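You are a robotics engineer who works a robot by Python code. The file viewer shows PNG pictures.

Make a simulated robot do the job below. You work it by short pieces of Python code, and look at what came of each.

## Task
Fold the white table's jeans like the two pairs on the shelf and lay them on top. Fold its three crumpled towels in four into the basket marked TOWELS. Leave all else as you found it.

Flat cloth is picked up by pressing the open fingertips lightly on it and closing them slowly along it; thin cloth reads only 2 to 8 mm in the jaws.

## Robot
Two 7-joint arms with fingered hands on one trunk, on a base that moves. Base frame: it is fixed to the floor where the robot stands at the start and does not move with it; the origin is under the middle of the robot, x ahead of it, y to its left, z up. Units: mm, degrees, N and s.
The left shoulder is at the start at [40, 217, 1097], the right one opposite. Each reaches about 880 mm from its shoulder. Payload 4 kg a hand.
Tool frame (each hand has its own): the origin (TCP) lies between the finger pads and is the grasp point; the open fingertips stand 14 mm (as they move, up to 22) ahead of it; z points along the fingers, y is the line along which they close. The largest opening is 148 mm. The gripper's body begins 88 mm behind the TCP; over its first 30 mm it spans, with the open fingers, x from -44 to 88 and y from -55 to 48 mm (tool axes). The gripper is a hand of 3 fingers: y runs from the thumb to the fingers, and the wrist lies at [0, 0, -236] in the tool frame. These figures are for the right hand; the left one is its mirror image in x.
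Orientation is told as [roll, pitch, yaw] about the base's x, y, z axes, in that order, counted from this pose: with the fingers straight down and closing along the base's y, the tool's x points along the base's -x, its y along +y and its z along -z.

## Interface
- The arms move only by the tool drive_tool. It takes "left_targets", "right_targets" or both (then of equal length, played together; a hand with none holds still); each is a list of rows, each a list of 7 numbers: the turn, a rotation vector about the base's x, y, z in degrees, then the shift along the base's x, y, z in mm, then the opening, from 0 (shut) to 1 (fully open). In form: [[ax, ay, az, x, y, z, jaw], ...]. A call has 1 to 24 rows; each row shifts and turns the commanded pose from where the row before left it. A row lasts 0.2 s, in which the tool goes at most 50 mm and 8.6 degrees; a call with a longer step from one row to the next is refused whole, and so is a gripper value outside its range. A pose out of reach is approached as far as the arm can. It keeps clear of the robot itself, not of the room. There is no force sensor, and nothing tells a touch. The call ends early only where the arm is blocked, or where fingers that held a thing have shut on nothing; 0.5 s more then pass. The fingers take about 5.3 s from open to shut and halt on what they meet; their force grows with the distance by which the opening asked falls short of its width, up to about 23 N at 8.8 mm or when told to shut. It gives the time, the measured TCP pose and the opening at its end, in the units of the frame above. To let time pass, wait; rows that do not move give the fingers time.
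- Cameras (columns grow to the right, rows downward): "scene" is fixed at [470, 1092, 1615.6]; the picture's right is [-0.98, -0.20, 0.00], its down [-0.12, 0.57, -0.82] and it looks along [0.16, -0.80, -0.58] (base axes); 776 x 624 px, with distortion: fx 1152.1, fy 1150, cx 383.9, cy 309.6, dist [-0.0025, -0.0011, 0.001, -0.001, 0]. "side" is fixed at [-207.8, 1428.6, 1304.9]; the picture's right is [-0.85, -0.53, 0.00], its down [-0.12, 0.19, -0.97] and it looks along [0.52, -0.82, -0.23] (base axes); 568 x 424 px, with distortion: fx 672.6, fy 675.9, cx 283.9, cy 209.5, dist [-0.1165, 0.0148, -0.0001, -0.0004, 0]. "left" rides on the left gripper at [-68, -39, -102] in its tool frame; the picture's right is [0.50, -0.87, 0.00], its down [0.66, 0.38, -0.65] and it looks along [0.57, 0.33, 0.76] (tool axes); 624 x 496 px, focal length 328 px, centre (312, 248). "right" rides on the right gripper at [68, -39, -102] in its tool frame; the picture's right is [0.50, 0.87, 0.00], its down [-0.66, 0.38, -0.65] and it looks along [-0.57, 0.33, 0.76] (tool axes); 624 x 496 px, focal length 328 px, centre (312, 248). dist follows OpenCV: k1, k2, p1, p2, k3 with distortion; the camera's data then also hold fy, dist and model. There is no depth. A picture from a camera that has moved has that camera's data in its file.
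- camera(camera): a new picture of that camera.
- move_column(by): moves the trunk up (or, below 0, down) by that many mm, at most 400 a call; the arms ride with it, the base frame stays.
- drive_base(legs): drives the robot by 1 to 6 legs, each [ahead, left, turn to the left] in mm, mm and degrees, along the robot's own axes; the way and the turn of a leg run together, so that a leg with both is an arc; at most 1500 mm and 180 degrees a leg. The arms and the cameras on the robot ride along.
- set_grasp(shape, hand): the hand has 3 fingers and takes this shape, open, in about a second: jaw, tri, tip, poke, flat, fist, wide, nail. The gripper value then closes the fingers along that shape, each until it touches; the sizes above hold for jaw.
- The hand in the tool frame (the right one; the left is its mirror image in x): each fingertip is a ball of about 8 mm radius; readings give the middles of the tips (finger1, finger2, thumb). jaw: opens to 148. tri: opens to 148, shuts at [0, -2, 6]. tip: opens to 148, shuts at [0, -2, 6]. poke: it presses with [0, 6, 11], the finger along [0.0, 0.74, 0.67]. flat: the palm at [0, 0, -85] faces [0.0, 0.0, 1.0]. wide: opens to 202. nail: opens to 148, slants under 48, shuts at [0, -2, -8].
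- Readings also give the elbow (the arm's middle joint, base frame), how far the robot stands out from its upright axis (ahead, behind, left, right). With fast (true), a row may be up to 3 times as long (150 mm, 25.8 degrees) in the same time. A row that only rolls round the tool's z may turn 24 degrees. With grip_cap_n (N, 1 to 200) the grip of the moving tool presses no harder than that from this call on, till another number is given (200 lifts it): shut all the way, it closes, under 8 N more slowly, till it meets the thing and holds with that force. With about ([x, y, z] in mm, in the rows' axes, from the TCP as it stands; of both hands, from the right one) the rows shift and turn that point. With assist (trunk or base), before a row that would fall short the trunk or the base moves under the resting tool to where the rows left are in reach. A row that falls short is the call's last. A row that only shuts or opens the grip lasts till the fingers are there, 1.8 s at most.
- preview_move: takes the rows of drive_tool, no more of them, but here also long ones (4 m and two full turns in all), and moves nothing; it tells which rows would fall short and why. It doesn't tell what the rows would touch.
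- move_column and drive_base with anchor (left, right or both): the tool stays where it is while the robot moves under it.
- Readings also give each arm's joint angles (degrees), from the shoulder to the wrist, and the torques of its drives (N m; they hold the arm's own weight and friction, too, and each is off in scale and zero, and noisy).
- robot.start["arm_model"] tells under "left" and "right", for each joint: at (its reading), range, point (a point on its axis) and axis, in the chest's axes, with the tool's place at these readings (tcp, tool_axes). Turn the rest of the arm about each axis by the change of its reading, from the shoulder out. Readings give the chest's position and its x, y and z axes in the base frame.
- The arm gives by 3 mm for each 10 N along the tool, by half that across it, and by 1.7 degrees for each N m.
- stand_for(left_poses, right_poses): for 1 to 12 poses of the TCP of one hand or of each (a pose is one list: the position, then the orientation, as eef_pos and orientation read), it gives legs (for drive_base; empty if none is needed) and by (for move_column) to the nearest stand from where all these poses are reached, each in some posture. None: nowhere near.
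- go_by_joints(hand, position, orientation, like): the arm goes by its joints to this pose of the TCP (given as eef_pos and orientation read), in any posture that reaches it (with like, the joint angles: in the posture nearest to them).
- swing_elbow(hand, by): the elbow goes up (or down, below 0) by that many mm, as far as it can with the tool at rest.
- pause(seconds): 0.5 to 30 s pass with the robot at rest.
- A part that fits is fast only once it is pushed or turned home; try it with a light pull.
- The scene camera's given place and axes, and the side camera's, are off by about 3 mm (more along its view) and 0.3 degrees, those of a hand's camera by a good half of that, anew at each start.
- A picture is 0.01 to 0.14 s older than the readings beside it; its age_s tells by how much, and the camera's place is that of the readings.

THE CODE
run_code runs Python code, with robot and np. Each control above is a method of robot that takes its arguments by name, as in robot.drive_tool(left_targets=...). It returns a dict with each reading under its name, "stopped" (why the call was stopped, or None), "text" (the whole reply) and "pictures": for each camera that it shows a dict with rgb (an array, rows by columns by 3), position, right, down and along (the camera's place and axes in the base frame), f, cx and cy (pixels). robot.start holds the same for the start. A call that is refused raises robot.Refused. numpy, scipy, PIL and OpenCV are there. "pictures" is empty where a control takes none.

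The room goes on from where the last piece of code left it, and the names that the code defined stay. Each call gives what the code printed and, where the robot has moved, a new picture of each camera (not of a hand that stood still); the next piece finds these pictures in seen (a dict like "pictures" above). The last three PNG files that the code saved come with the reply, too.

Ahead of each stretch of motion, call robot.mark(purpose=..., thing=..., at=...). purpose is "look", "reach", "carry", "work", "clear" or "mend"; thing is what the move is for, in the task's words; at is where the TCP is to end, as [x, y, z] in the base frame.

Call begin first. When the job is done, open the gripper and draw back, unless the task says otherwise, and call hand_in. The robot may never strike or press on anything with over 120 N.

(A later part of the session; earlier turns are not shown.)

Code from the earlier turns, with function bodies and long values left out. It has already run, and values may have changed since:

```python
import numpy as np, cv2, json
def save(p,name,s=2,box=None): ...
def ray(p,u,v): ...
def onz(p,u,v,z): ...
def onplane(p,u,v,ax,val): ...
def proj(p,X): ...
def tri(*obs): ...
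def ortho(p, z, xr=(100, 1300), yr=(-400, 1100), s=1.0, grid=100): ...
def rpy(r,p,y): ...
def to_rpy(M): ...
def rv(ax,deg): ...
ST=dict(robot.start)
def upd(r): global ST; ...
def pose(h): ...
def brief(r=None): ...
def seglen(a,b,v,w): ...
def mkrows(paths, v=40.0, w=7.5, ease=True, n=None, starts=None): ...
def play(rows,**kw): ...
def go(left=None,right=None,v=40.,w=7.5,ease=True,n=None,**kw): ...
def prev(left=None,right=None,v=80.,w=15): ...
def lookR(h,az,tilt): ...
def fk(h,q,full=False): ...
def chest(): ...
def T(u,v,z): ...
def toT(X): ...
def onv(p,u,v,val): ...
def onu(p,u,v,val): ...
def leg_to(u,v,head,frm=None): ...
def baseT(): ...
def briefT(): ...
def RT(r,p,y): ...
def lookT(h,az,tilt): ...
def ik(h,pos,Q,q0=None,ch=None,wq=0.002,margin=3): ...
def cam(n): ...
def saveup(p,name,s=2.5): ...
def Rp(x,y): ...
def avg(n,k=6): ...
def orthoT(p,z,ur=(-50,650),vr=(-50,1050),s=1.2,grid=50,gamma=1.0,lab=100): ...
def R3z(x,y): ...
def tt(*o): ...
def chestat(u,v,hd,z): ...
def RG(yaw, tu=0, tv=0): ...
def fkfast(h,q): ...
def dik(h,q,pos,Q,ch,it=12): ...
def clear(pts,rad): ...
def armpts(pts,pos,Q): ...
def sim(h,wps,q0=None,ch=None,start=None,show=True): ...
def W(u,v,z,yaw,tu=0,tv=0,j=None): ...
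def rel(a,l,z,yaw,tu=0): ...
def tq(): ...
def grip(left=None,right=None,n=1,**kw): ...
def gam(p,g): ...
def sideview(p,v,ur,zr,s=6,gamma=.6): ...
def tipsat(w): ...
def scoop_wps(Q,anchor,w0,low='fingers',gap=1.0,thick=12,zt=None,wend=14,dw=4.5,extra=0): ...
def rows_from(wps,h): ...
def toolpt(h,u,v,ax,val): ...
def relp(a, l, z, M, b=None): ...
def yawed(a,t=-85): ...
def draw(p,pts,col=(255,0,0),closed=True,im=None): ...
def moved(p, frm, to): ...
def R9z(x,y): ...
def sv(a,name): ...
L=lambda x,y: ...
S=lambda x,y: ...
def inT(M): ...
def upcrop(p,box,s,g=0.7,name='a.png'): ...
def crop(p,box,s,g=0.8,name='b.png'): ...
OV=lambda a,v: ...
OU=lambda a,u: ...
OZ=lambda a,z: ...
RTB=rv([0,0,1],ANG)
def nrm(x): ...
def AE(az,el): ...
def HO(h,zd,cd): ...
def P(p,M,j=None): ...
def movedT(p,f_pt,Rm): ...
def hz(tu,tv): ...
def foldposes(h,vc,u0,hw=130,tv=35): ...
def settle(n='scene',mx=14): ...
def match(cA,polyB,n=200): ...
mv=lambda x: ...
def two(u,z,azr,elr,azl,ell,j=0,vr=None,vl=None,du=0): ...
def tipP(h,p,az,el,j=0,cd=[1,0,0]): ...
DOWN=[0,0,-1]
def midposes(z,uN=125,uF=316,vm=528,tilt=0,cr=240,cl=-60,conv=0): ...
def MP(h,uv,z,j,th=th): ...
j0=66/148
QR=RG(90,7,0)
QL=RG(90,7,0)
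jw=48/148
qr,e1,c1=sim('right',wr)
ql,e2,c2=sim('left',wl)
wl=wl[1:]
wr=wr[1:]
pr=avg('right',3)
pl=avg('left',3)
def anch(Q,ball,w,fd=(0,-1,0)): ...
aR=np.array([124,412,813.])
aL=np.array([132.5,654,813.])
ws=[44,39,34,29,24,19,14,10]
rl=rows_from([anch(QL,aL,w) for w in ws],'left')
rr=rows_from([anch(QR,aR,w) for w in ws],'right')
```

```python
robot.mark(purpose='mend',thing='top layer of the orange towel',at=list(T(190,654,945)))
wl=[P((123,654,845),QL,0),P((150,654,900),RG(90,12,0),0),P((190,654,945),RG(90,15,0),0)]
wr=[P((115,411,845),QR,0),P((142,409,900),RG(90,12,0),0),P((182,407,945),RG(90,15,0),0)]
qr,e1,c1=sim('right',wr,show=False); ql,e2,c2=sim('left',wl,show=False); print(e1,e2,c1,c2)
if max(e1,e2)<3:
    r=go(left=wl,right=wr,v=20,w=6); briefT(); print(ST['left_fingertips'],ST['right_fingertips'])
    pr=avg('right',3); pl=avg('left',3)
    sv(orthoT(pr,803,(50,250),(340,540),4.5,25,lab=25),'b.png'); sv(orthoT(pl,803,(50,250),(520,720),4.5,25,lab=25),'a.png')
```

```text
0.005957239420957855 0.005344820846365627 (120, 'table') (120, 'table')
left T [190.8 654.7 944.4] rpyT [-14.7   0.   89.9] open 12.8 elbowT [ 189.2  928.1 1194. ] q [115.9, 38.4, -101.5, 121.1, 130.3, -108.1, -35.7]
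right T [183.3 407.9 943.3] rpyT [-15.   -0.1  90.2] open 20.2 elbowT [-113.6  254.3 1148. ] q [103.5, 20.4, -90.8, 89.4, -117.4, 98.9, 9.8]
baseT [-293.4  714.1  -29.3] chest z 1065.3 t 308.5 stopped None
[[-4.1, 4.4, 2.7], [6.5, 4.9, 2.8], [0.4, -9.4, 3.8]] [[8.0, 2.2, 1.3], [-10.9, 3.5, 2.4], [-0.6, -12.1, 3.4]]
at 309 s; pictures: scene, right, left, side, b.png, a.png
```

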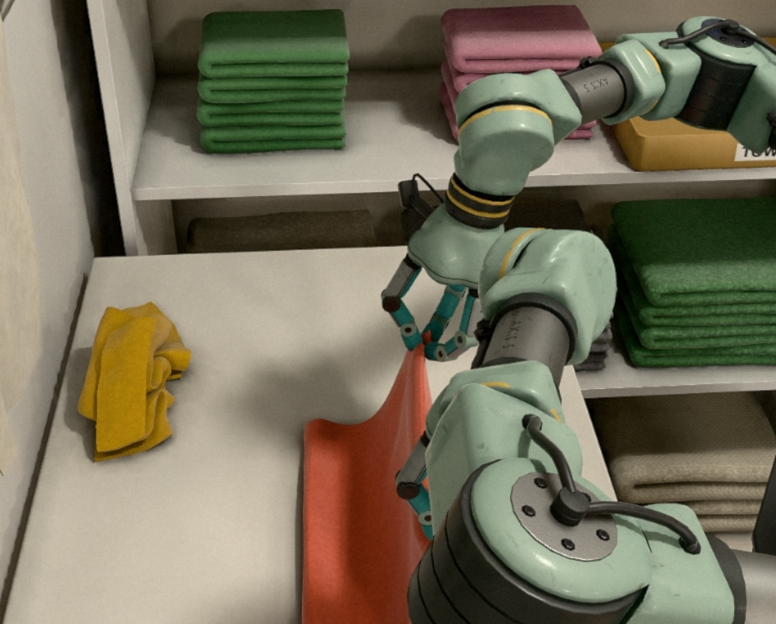

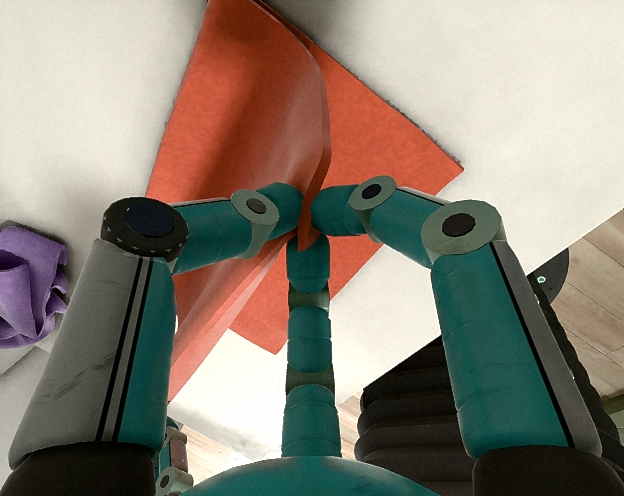

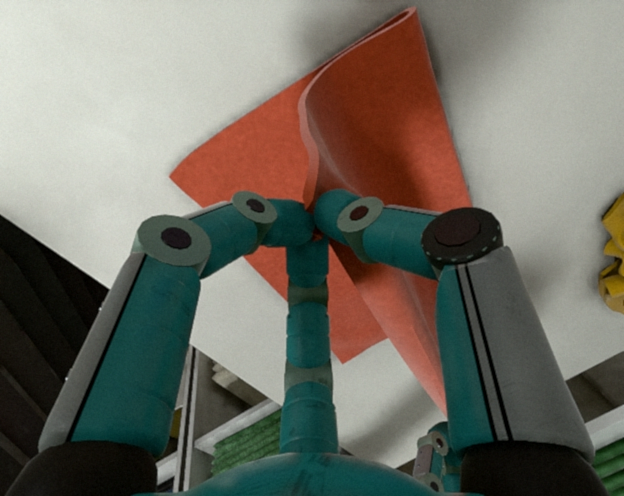

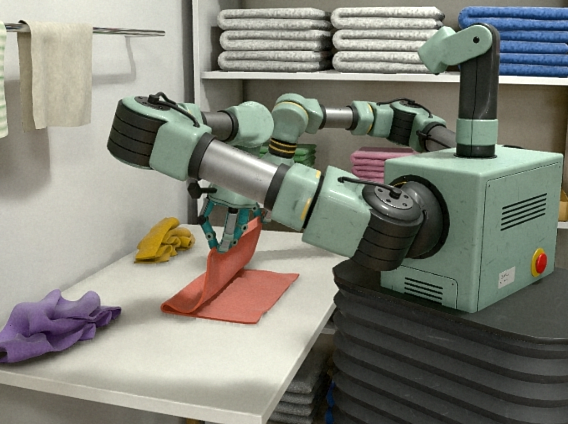

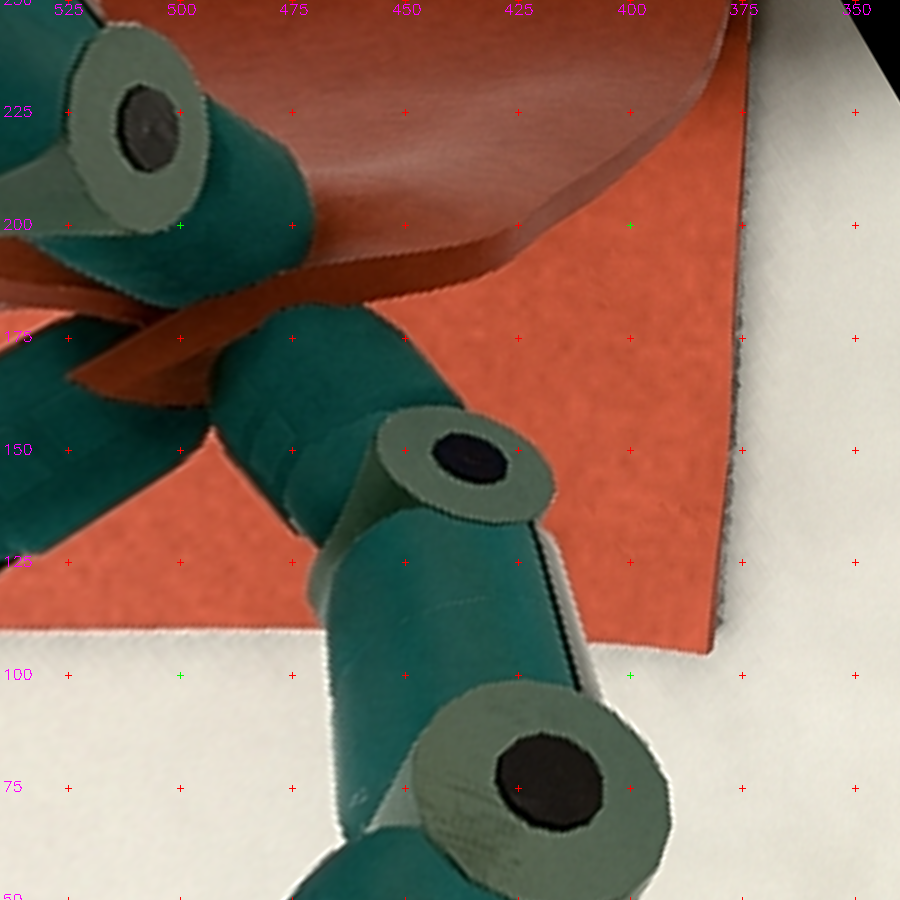

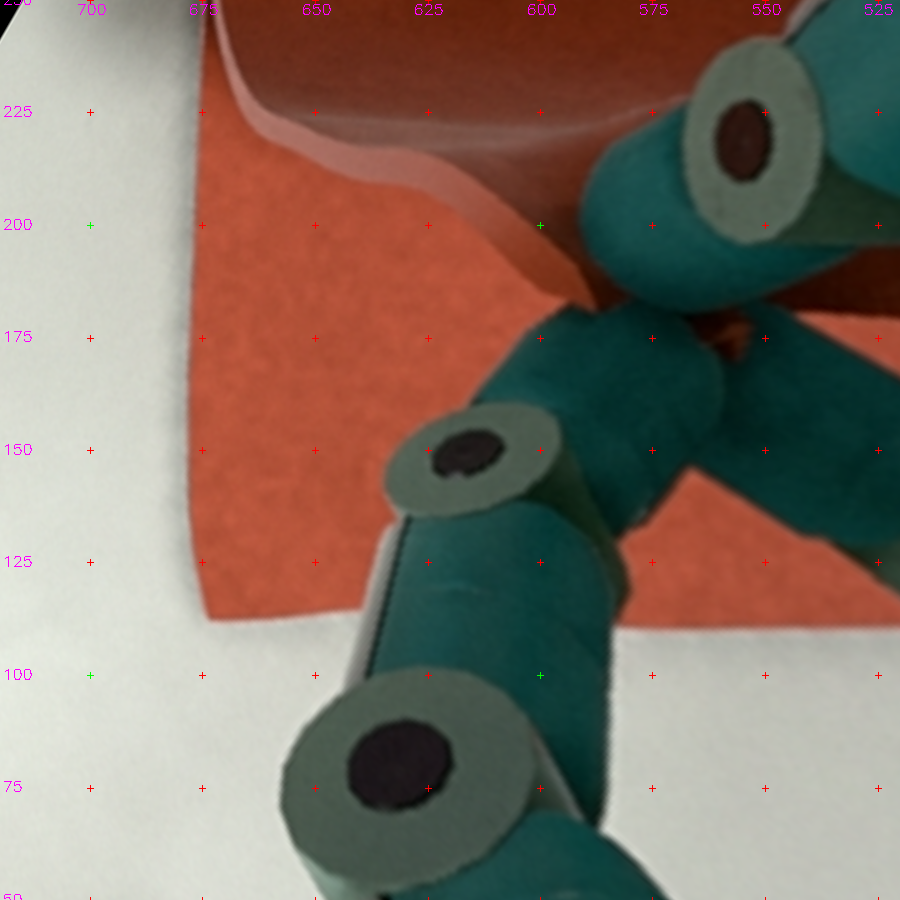

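```python
def tq_(p,Q,j=0): return (T(*p)-6*Q[:,2],Q,j)
path=[(245,998,15),(295,1003,15),(228,950,18),(165,876,20),(138,836,22)]
wl=[tq_((u+3,656,z),RG(90,t,0)) for u,z,t in path]
wr=[tq_((u-2,403,z),RG(90,t,0)) for u,z,t in path]
qr,e1,c1=sim('right',wr,show=False); ql,e2,c2=sim('left',wl,show=False); print(e1,e2,c1,c2)
if max(e1,e2)<3:
    r=go(left=wl,right=wr,v=20,w=6); briefT()
    pr=avg('right',3); pl=avg('left',3)
    sv(orthoT(pr,805,(50,250),(340,640),3.5,25,lab=25),'b.png'); sv(orthoT(pl,805,(50,250),(420,720),3.5,25,lab=25),'a.png')
```

```text
0.20544333857669544 0.010455424176774157 (109, 'table') (109, 'table')
left T [139.1 655.1 842.1] rpyT [-22.3   0.   90.2] open 12.8 elbowT [ 205.6  870.7 1146. ] q [105.8, 30.6, -109.7, 137.1, 108.9, -107.0, -9.6]
right T [134.  402.9 842.3] rpyT [-22.1   0.   90. ] open 20.2 elbowT [-155.4  207.7 1074. ] q [91.6, 30.6, -92.7, 111.4, -133.4, 88.3, 28.2]
baseT [-293.3  714.   -29.3] chest z 1065.9 t 313.0 stopped None
at 313 s; pictures: scene, right, left, side, b.png, a.png
```

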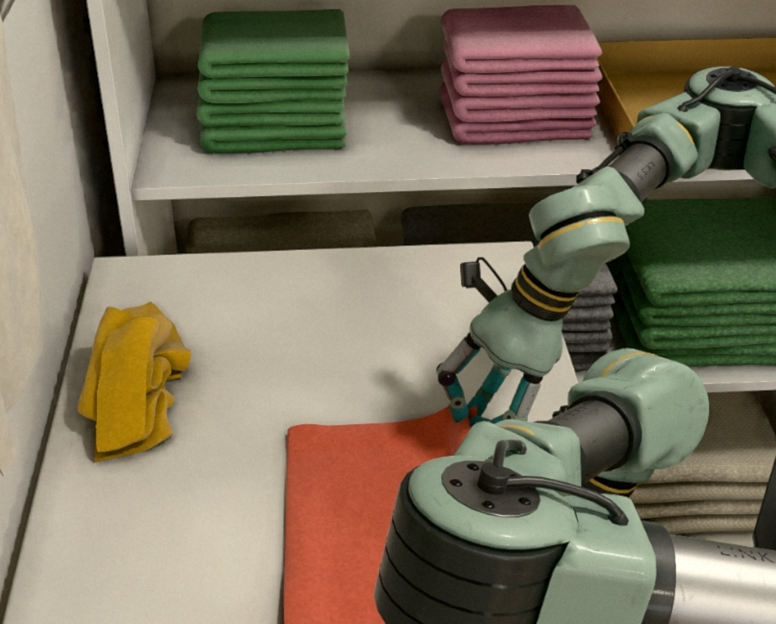

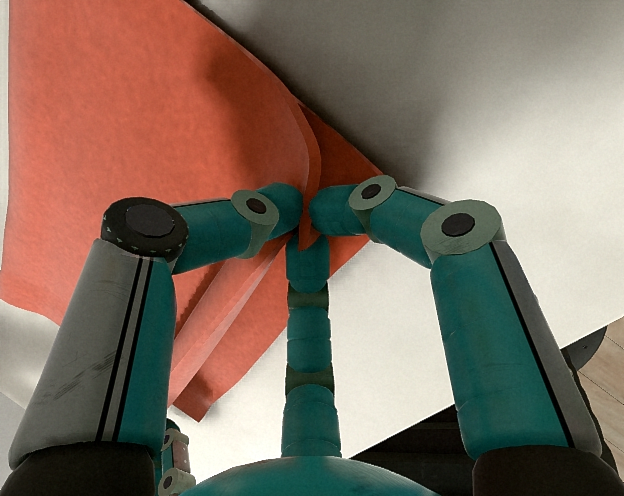

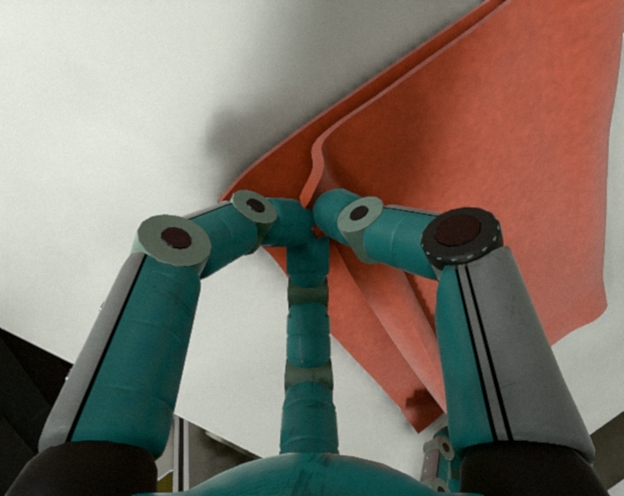

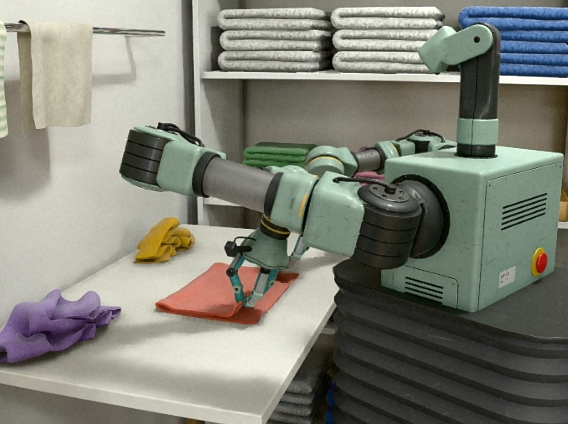

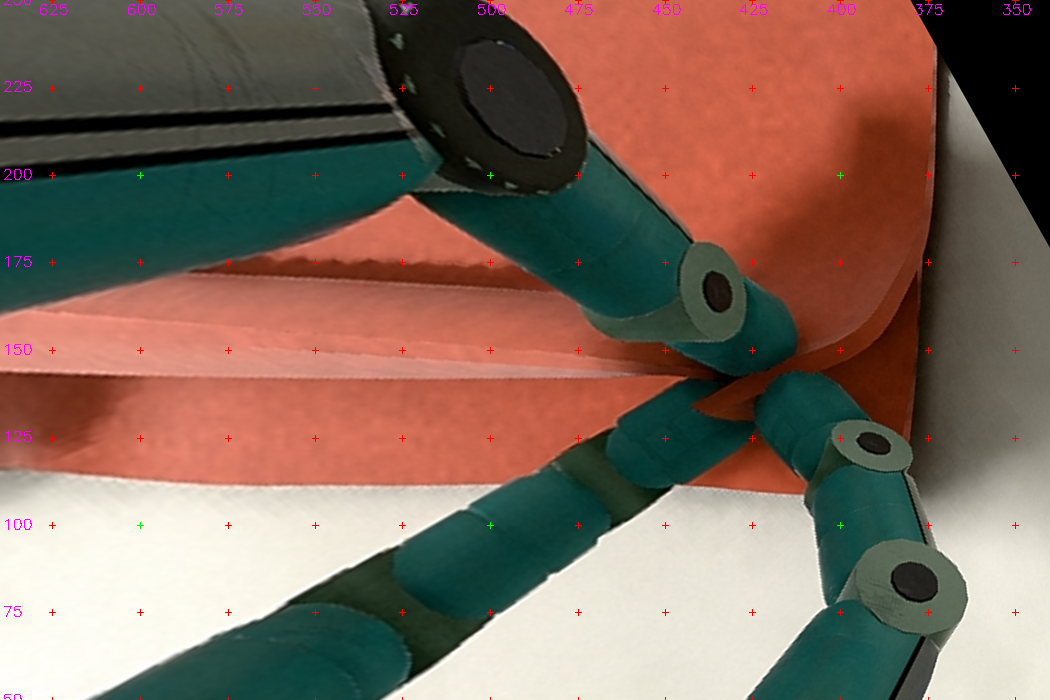

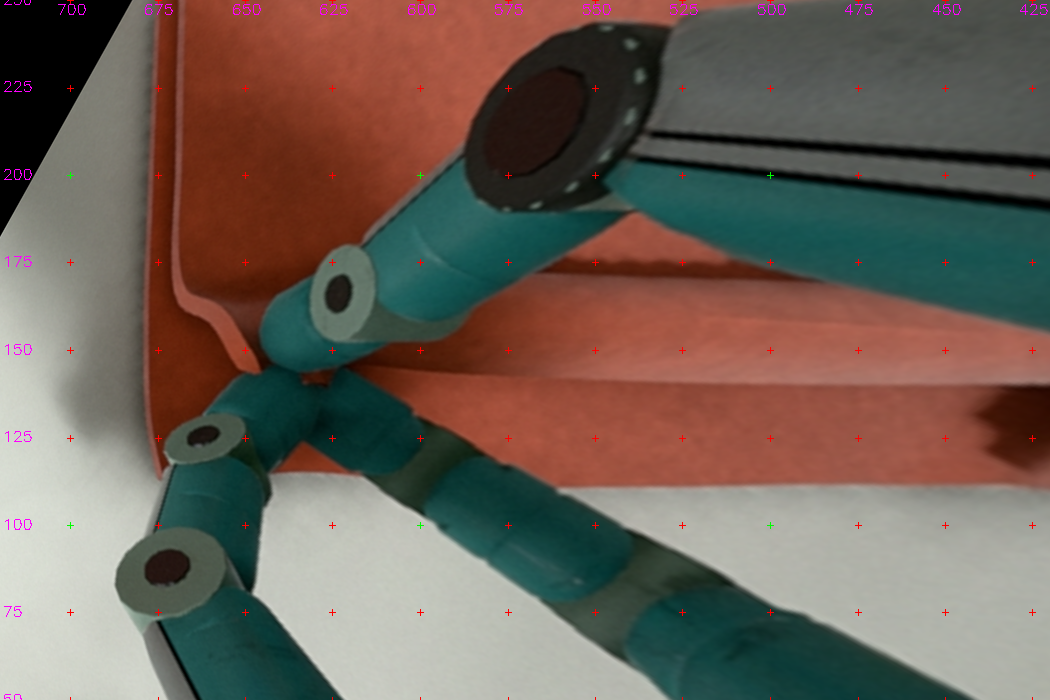

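```python
r=go(left=[tq_((131,652,823),RG(90,30,0))],right=[tq_((126,413,823),RG(90,30,0))],v=6,w=3); briefT()
pr=avg('right',3); pl=avg('left',3)
sv(orthoT(pr,808,(50,250),(340,640),3.5,25,lab=25),'b.png'); sv(orthoT(pl,808,(50,250),(420,720),3.5,25,lab=25),'a.png')
```

```text
left T [128.6 653.1 826.8] rpyT [-29.8   0.   90. ] open 12.5 elbowT [ 199.6  822.5 1149. ] q [105.9, 22.8, -116.4, 141.3, 103.6, -111.6, 5.4]
right T [123.  412.  827.5] rpyT [-29.7  -0.1  89.7] open 19.8 elbowT [-171.9  196.7 1051. ] q [87.5, 33.7, -93.2, 120.3, -145.3, 85.5, 37.8]
baseT [-293.3  714.   -29.3] chest z 1065.9 t 315.3 stopped None
at 315 s; pictures: scene, right, left, side, b.png, a.png
```

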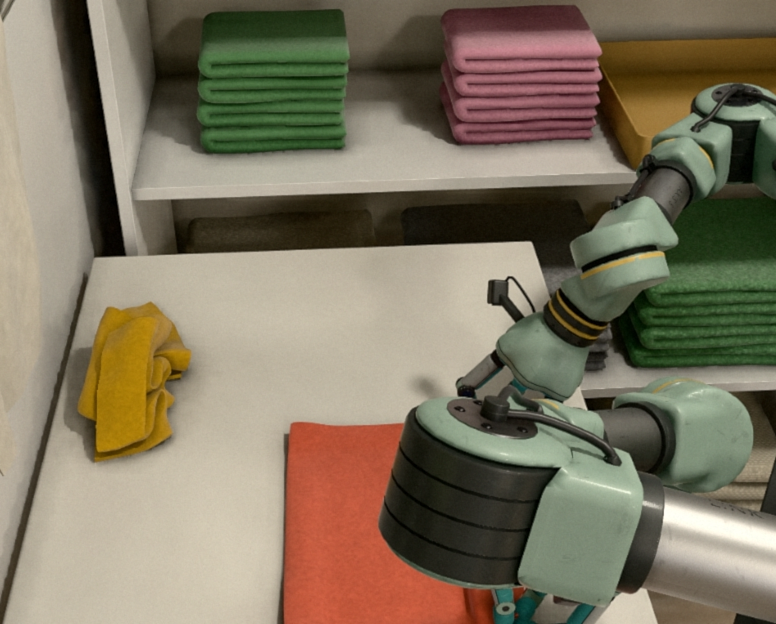

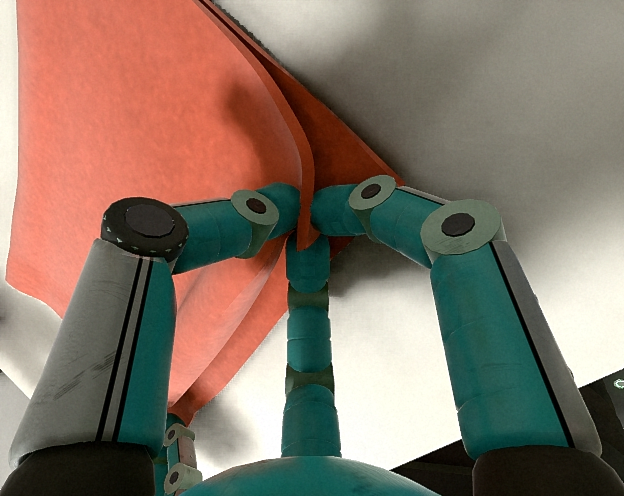

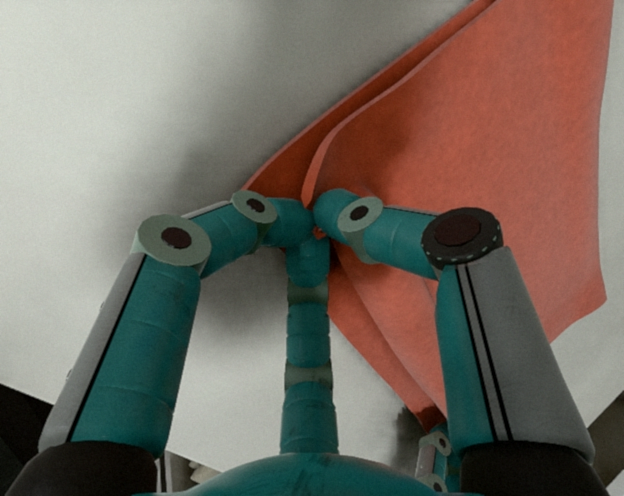

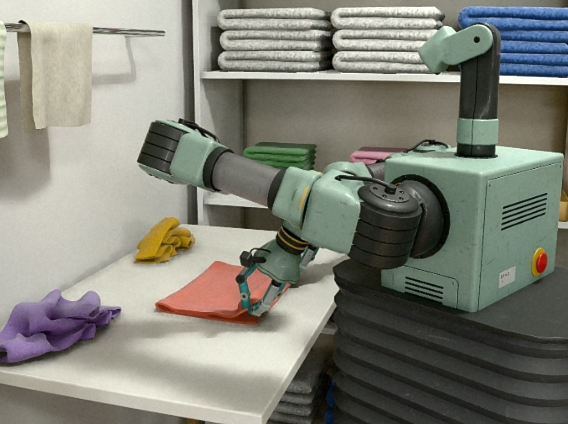

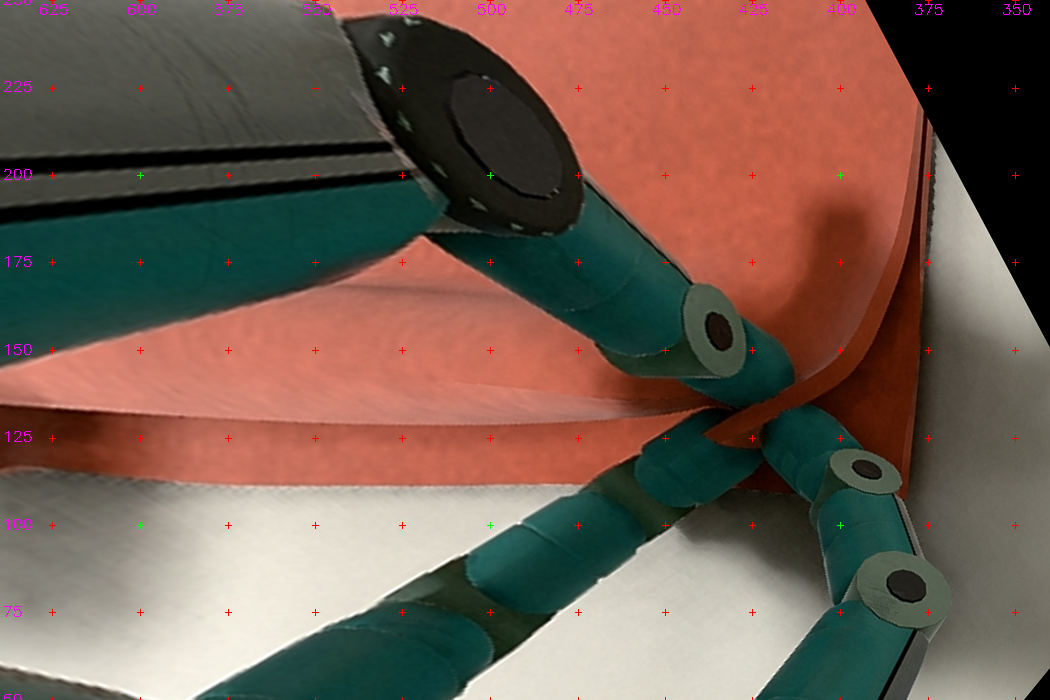

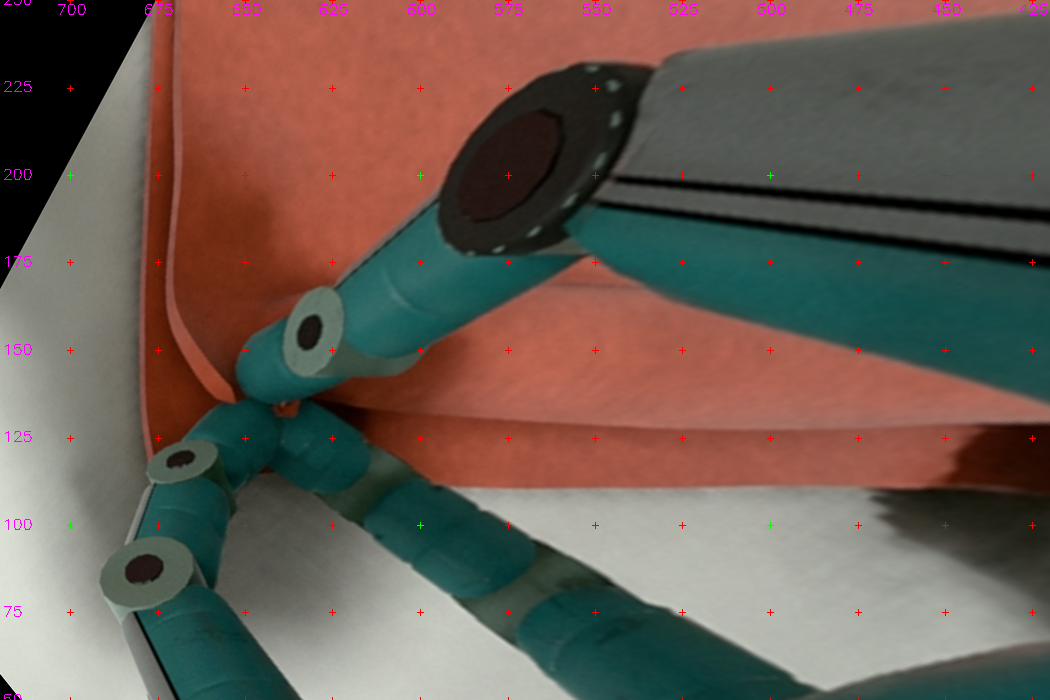

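```python
robot.mark(purpose='clear',thing='orange towel',at=list(T(100,655,870)))
r=go(left=[tq_((128,653,826),RG(90,30,0),0.22)],right=[tq_((123,411,826),RG(90,30,0),0.22)],v=2,n=5)
briefT()
wl=[tq_((108,654,829),RG(90,28,0),0.25),tq_((96,652,860),RG(90,20,0),0.3),P((180,610,910),HO('left',hz(8,0),AE(105,0)),0.4)]
wr=[tq_((103,410,829),RG(90,28,0),0.25),tq_((91,412,860),RG(90,20,0),0.3),P((95,450,895),HO('right',hz(8,0),AE(275,0)),0.4)]
qr,e1,c1=sim('right',wr,show=False); ql,e2,c2=sim('left',wl,show=False); print(e1,e2,c1,c2)
if max(e1,e2)<3 and ST['left_opening']>25:
    r=go(left=wl,right=wr,v=25,w=7); briefT()
    pr=avg('right',3); pl=avg('left',3)
    sv(orthoT(pr,807,(60,380),(340,720),3,25,lab=50),'b.png'); sv(orthoT(pl,807,(60,380),(340,720),3,25,lab=50),'a.png')
```

```text
left T [124.2 653.2 831.2] rpyT [-29.8   0.   90. ] open 33.3 elbowT [ 197.6  818.9 1155. ] q [106.8, 22.1, -116.2, 141.9, 104.5, -111.4, 6.3]
right T [120.2 411.  830.6] rpyT [-30.2  -0.1  89.7] open 33.3 elbowT [-175.6  194.6 1052. ] q [87.6, 34.3, -93.0, 121.3, -145.6, 85.6, 38.1]
baseT [-293.3  714.   -29.3] chest z 1065.9 t 316.7 stopped None
0.008485851505910311 0.0118419771234861 (96, 'table') (96, 'table')
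left T [180.5 610.  909.9] rpyT [ -5.7   5.5 134.5] open 58.6 elbowT [ 193.5  883.3 1190. ] q [113.8, 31.6, -106.5, 113.2, 129.3, -97.8, 2.3]
right T [ 95.5 450.2 895.2] rpyT [-7.4 -3.4 65.7] open 59.8 elbowT [-121.   238.7 1114. ] q [97.8, 23.3, -87.8, 108.6, -122.6, 106.8, 46.8]
baseT [-293.3  714.   -29.3] chest z 1065.1 t 319.2 stopped None
at 319 s; pictures: scene, right, left, side, b.png, a.png
```

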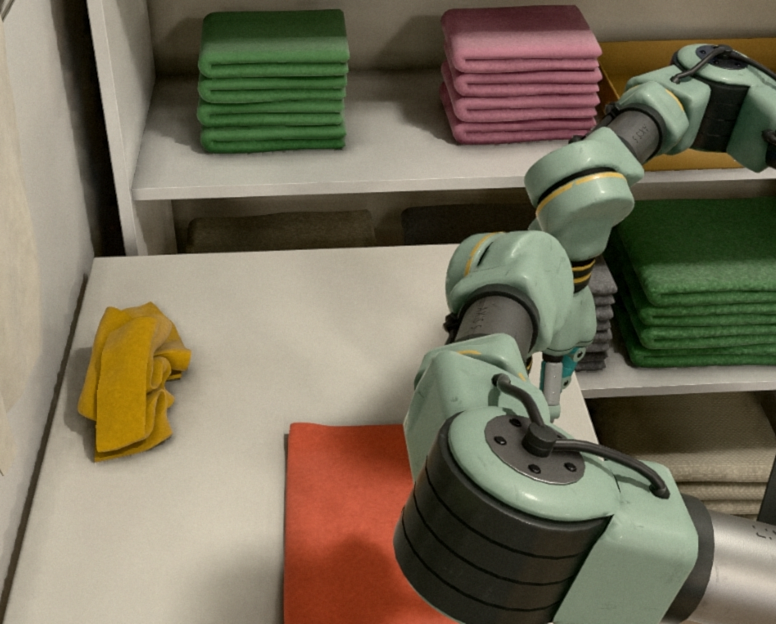

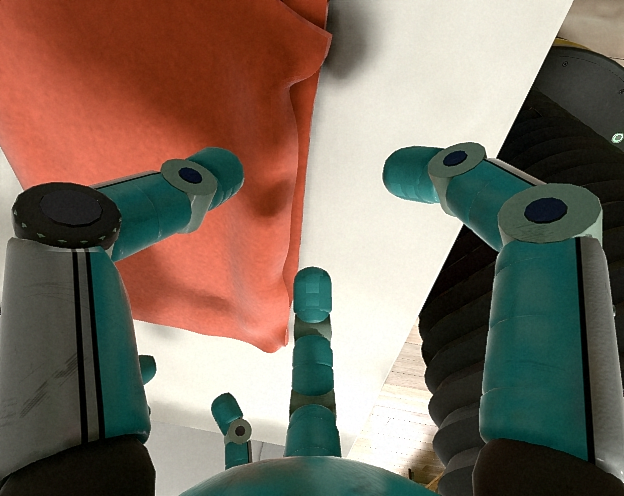

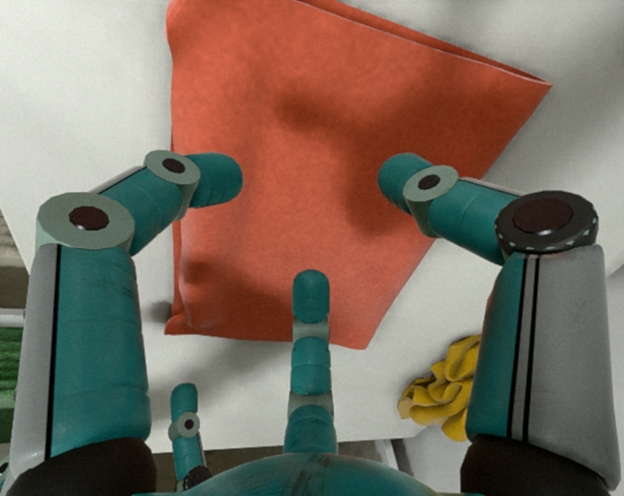

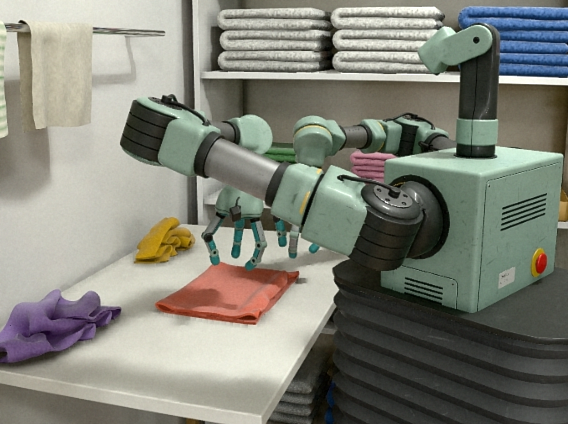

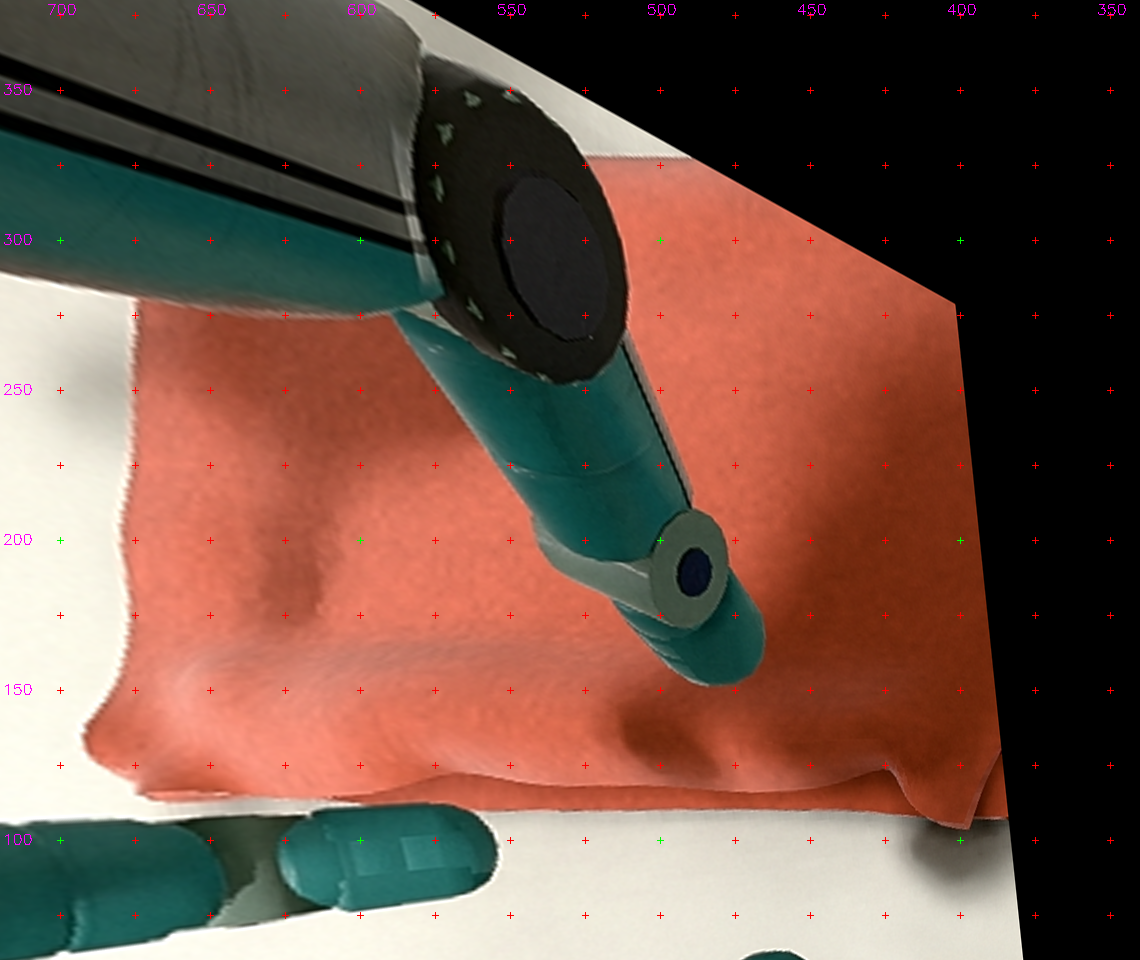

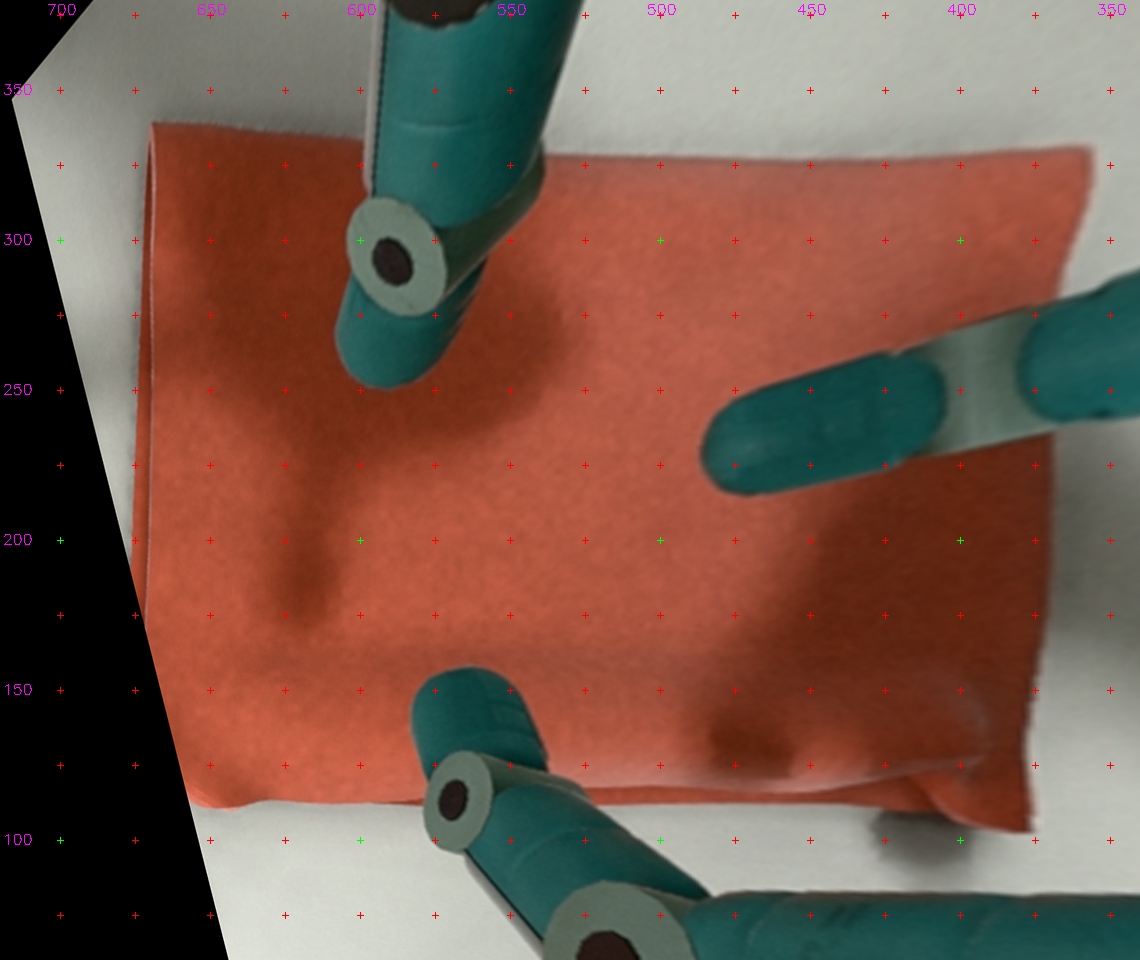

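```python
th=-2.4; eu=AE(th,0)
def midP(h,line,z,w):
    r_=8+w/2; s=-1 if h=='right' else 1
    p=np.array([line[0],line[1],z])+s*eu*r_/2
    return P(p,HO(h,DOWN,AE((240 if h=='right' else 180)+th,0)),w/148)
NL=(135,527.8); FL=(306,520.7)
wl=[P((275,555,895),HO('left',hz(4,0),AE(145,0)),j0),midP('left',FL,850,66),midP('left',FL,817.5,66)]
wr=[P((107,500,880),HO('right',hz(3,0),AE(252,0)),j0),midP('right',NL,850,66),midP('right',NL,817.5,66)]
qr,e1,c1=sim('right',wr,show=False); ql,e2,c2=sim('left',wl,show=False); print(e1,e2,c1,c2); print(prev(left=wl,right=wr)['text'][:200])
robot.mark(purpose='reach',thing='middle of the orange towel',at=list(T(326,520,817.5)))
r=go(left=wl,right=wr,v=25,w=7.5); briefT()
ws=np.linspace(61,16,10)
rl=rows_from([midP('left',FL,817.5,w) for w in ws],'left'); rr=rows_from([midP('right',NL,817.5,w) for w in ws],'right')
F=lambda rows:[list(map(float,x)) for x in rows]
robot.mark(purpose='work',thing='middle of the orange towel',at=list(T(314,520,817.5)))
upd(robot.drive_tool(left_targets=F(rl),right_targets=F(rr)))
grip(left=0.0,right=0.0,n=1); briefT(); print(ST['left_fingertips'],ST['right_fingertips'])
pr=avg('right',3); A=crop(pr,(150,80,480,340),3.5,0.7,'a.png')
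pd=avg('side',3); B=crop(pd,(145,225,325,340),7,0.9,'c.png')
```

```text
0.0023659985935641646 0.023060115914934884 (94, 'table') (94, 'table')
every row is in reach
left fingertips at the last pose, as now bent (base frame): [[705.0, 320.0, 811.0], [754.0, 364.0, 811.0], [691.0, 383.0, 811.0]]
right fingertips at the last pose, as now bent (base frame): [[472.0, 299.0, 811.0], [521.0, 344.0, 811.0], [535.0, 280.0, 811.0]]
every row is in reach
left fingertips at the last pose, as now bent (base frame): [[705.0, 320.0, 811.0], [754.0, 364.0, 811.0], [691.0, 383.0, 811.0]]
right fingertips at the last pose, as now bent (
left T [326.1 519.6 820.3] rpyT [  -0.2   -0.1 -152.2] open 65.6 elbowT [ 188.6  760.2 1113. ] q [99.5, 13.3, -115.7, 55.2, 138.6, -91.5, 31.6]
right T [113.9 529.9 821.1] rpyT [-0.1  0.  27.3] open 66.2 elbowT [ -57.2  308.3 1052. ] q [87.6, 8.5, -88.2, 97.3, -129.0, 112.0, 85.5]
baseT [-293.3  714.   -29.3] chest z 1065.3 t 322.2 stopped None
left T [315.5 520.5 817.2] rpyT [   0.1    0.1 -152.5] open 17.6 elbowT [ 191.7  767.6 1116. ] q [100.1, 14.4, -115.9, 59.8, 136.9, -89.4, 33.7]
right T [126.4 528.1 817.4] rpyT [ 0.   0.1 27.6] open 26.2 elbowT [ -53.7  313.5 1051. ] q [87.6, 7.5, -88.7, 93.7, -128.6, 111.2, 83.1]
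baseT [-293.3  714.   -29.3] chest z 1065.2 t 325.5 stopped None
[[-3.4, 6.8, 0.4], [6.1, 1.6, 1.1], [0.2, -11.9, 2.3]] [[8.8, 4.5, 0.8], [-10.2, 7.4, 1.0], [0.4, -13.9, 3.3]]
at 326 s; pictures: scene, right, left, side, a.png, c.png
```

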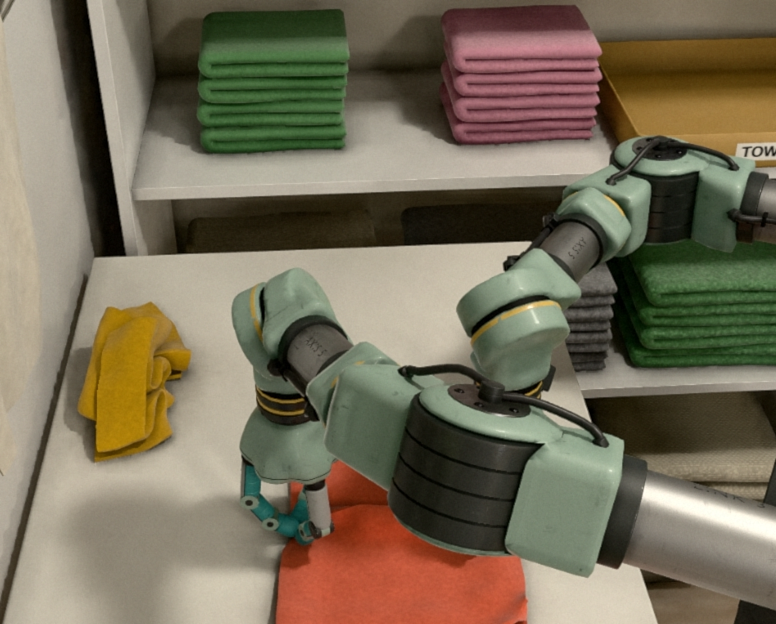

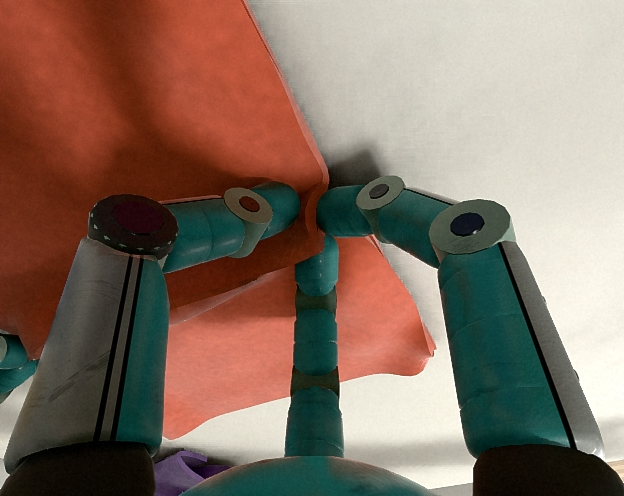

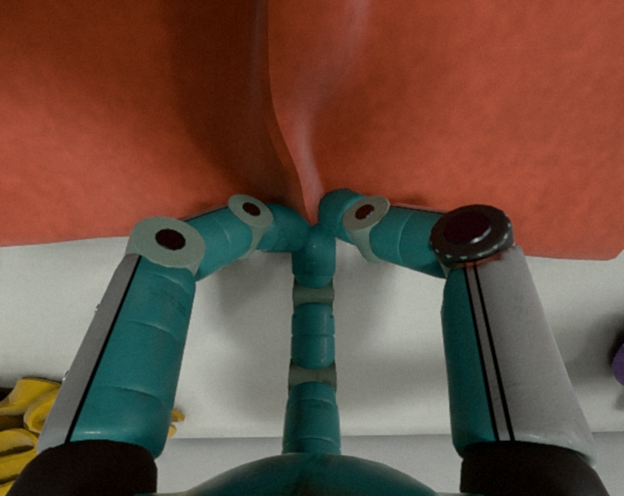

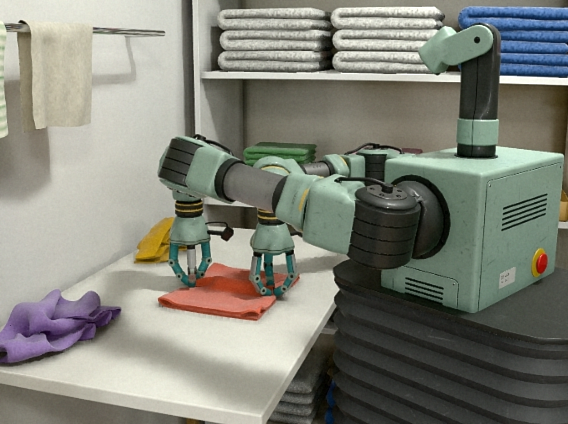

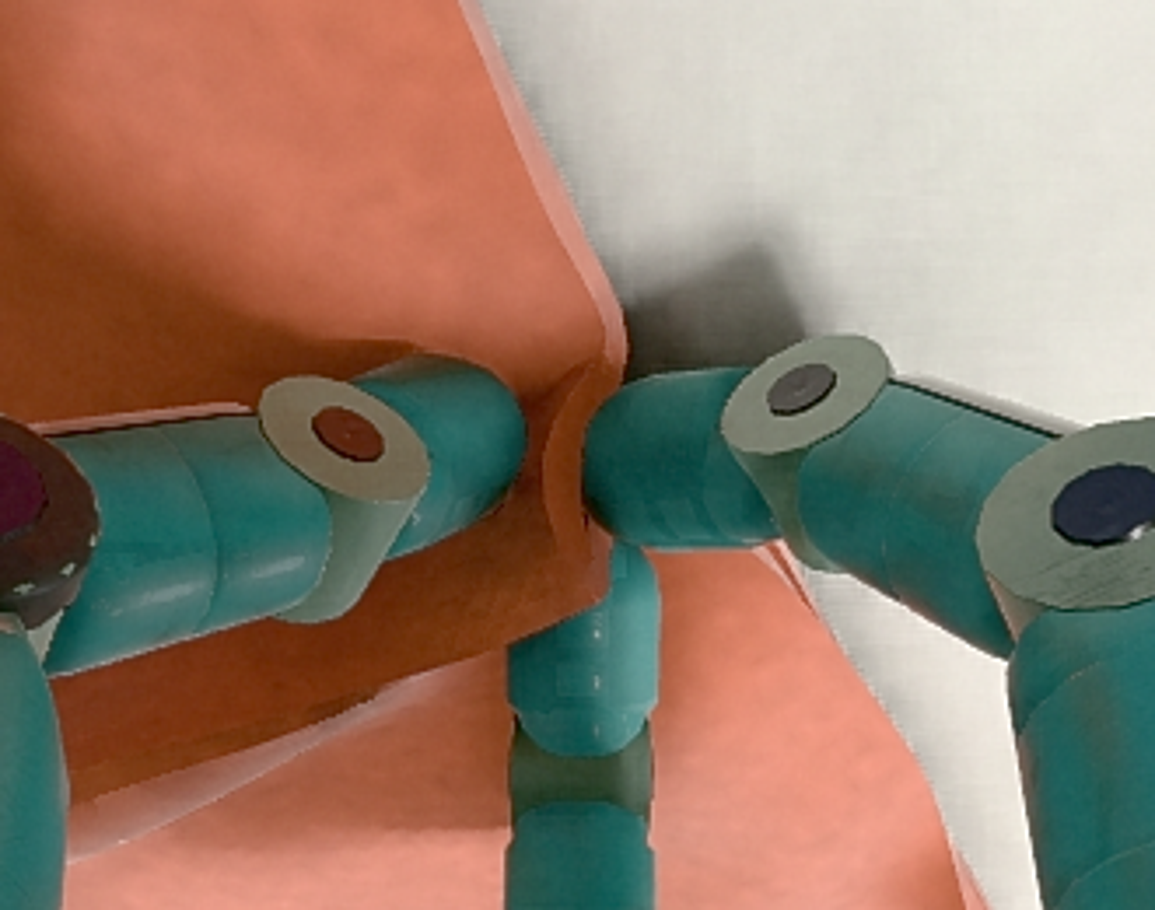

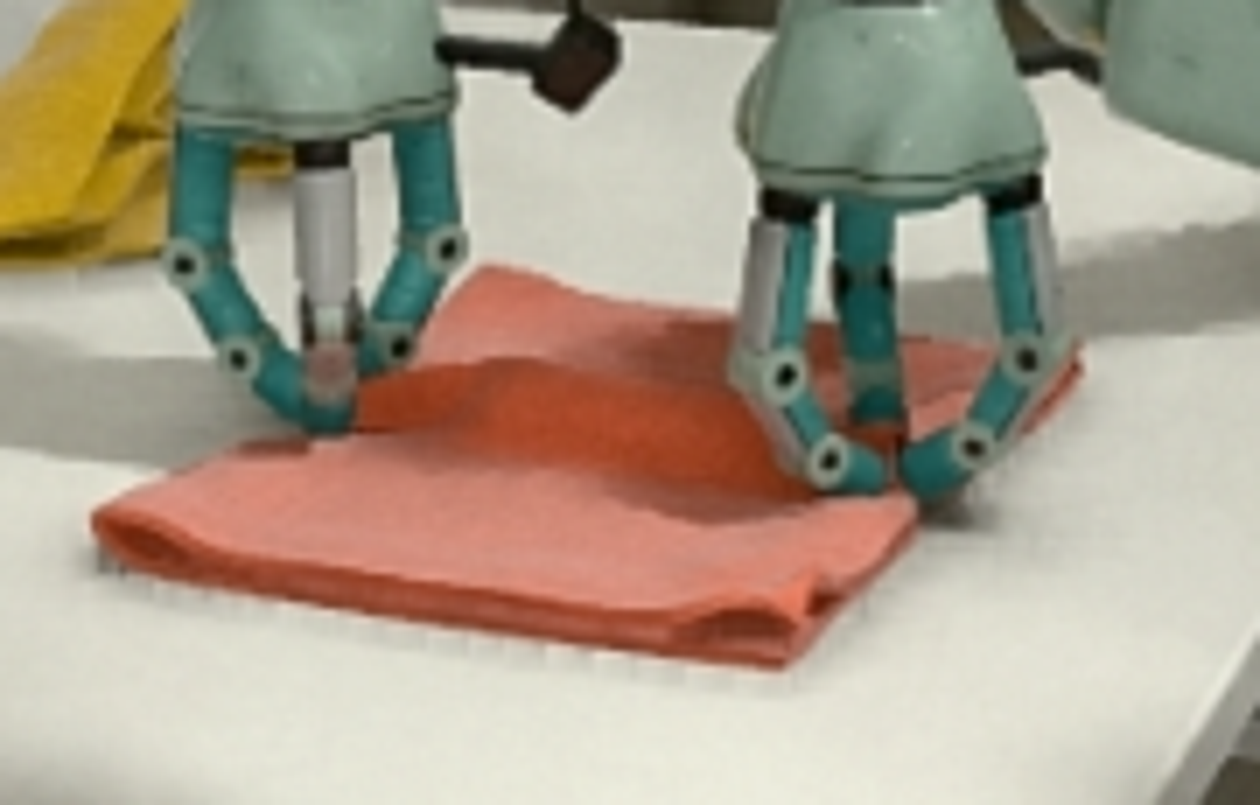

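```python
def ridge(c,z,tilt,half=94.5,conv=0,th_=0,j=0):
    Rr=rv([0,0,1],th_)@rv(RTB@np.array([1,0,0.]),-tilt); e=AE(th_,0); c=np.array([c[0],c[1],z])
    return (P(c-half*e,Rr@HO('right',hz(conv,0),AE(240,0)),j),P(c+half*e,Rr@HO('left',hz(-conv,0),AE(180,0)),j))
pts=[ridge((221,524.3),850,0,th_=th),ridge((215,524.3),930,5,th_=th,conv=4),ridge((200,524.3),1000,15,th_=th,conv=8,half=95)]
wr=[p[0] for p in pts]; wl=[p[1] for p in pts]
qr,e1,c1=sim('right',wr); ql,e2,c2=sim('left',wl)
if max(e1,e2)<3:
    robot.mark(purpose='work',thing='orange towel',at=list(T(295,520,1000)))
    r=go(left=wl,right=wr,v=18,w=6); briefT(); print(ST['left_fingertips'],ST['right_fingertips'])
    pd=avg('side',3); B=crop(pd,(145,160,325,340),6,0.9,'c.png')
```

```text
right [127. 528. 850.] q [  91.    7.  -87.   92. -126.  113.   81.] err 0.0 elb [ -54.  315. 1072.] (126, 'table')
   right [121. 528. 930.] q [ 101.    6.  -86.   95. -125.  119.   82.] err 0.0 elb [ -57.  323. 1138.] (153, 'table')
   right [ 105.  528. 1000.] q [ 113.    3.  -88.   97. -125.  126.   80.] err 0.0 elb [ -68.  350. 1211.] (228, 'table')
   left [315. 520. 850.] q [ 102.   14. -115.   58.  141.  -94.   34.] err 0.0 elb [ 187.  764. 1131.] (126, 'table')
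   left [309. 520. 930.] q [ 108.   16. -112.   55.  151. -102.   33.] err 0.0 elb [ 183.  780. 1168.] (153, 'table')
   left [ 295.  520. 1000.] q [ 113.   21. -107.   58.  158. -103.   32.] err 0.0 elb [ 184.  815. 1193.] (210, 'wall')
left T [293.1 520.2 996.4] rpyT [   9.   -14.4 -154.6] open 17.3 elbowT [ 190.1  822.  1182. ] q [110.2, 22.4, -100.1, 60.6, 154.3, -105.7, 37.5]
right T [105.5 527.9 995.8] rpyT [-16.7   1.1  28.9] open 21.4 elbowT [ -68.6  349.8 1212. ] q [113.3, 3.8, -87.9, 98.5, -123.9, 125.7, 81.3]
baseT [-293.3  714.   -29.3] chest z 1065.3 t 329.2 stopped None
[[-2.6, 7.2, 1.2], [6.1, 1.6, 1.1], [0.2, -11.9, 2.3]] [[6.5, 3.7, -0.2], [-10.6, 7.0, 3.2], [-0.5, -14.4, 4.8]]
at 330 s; pictures: scene, right, left, side, c.png
```

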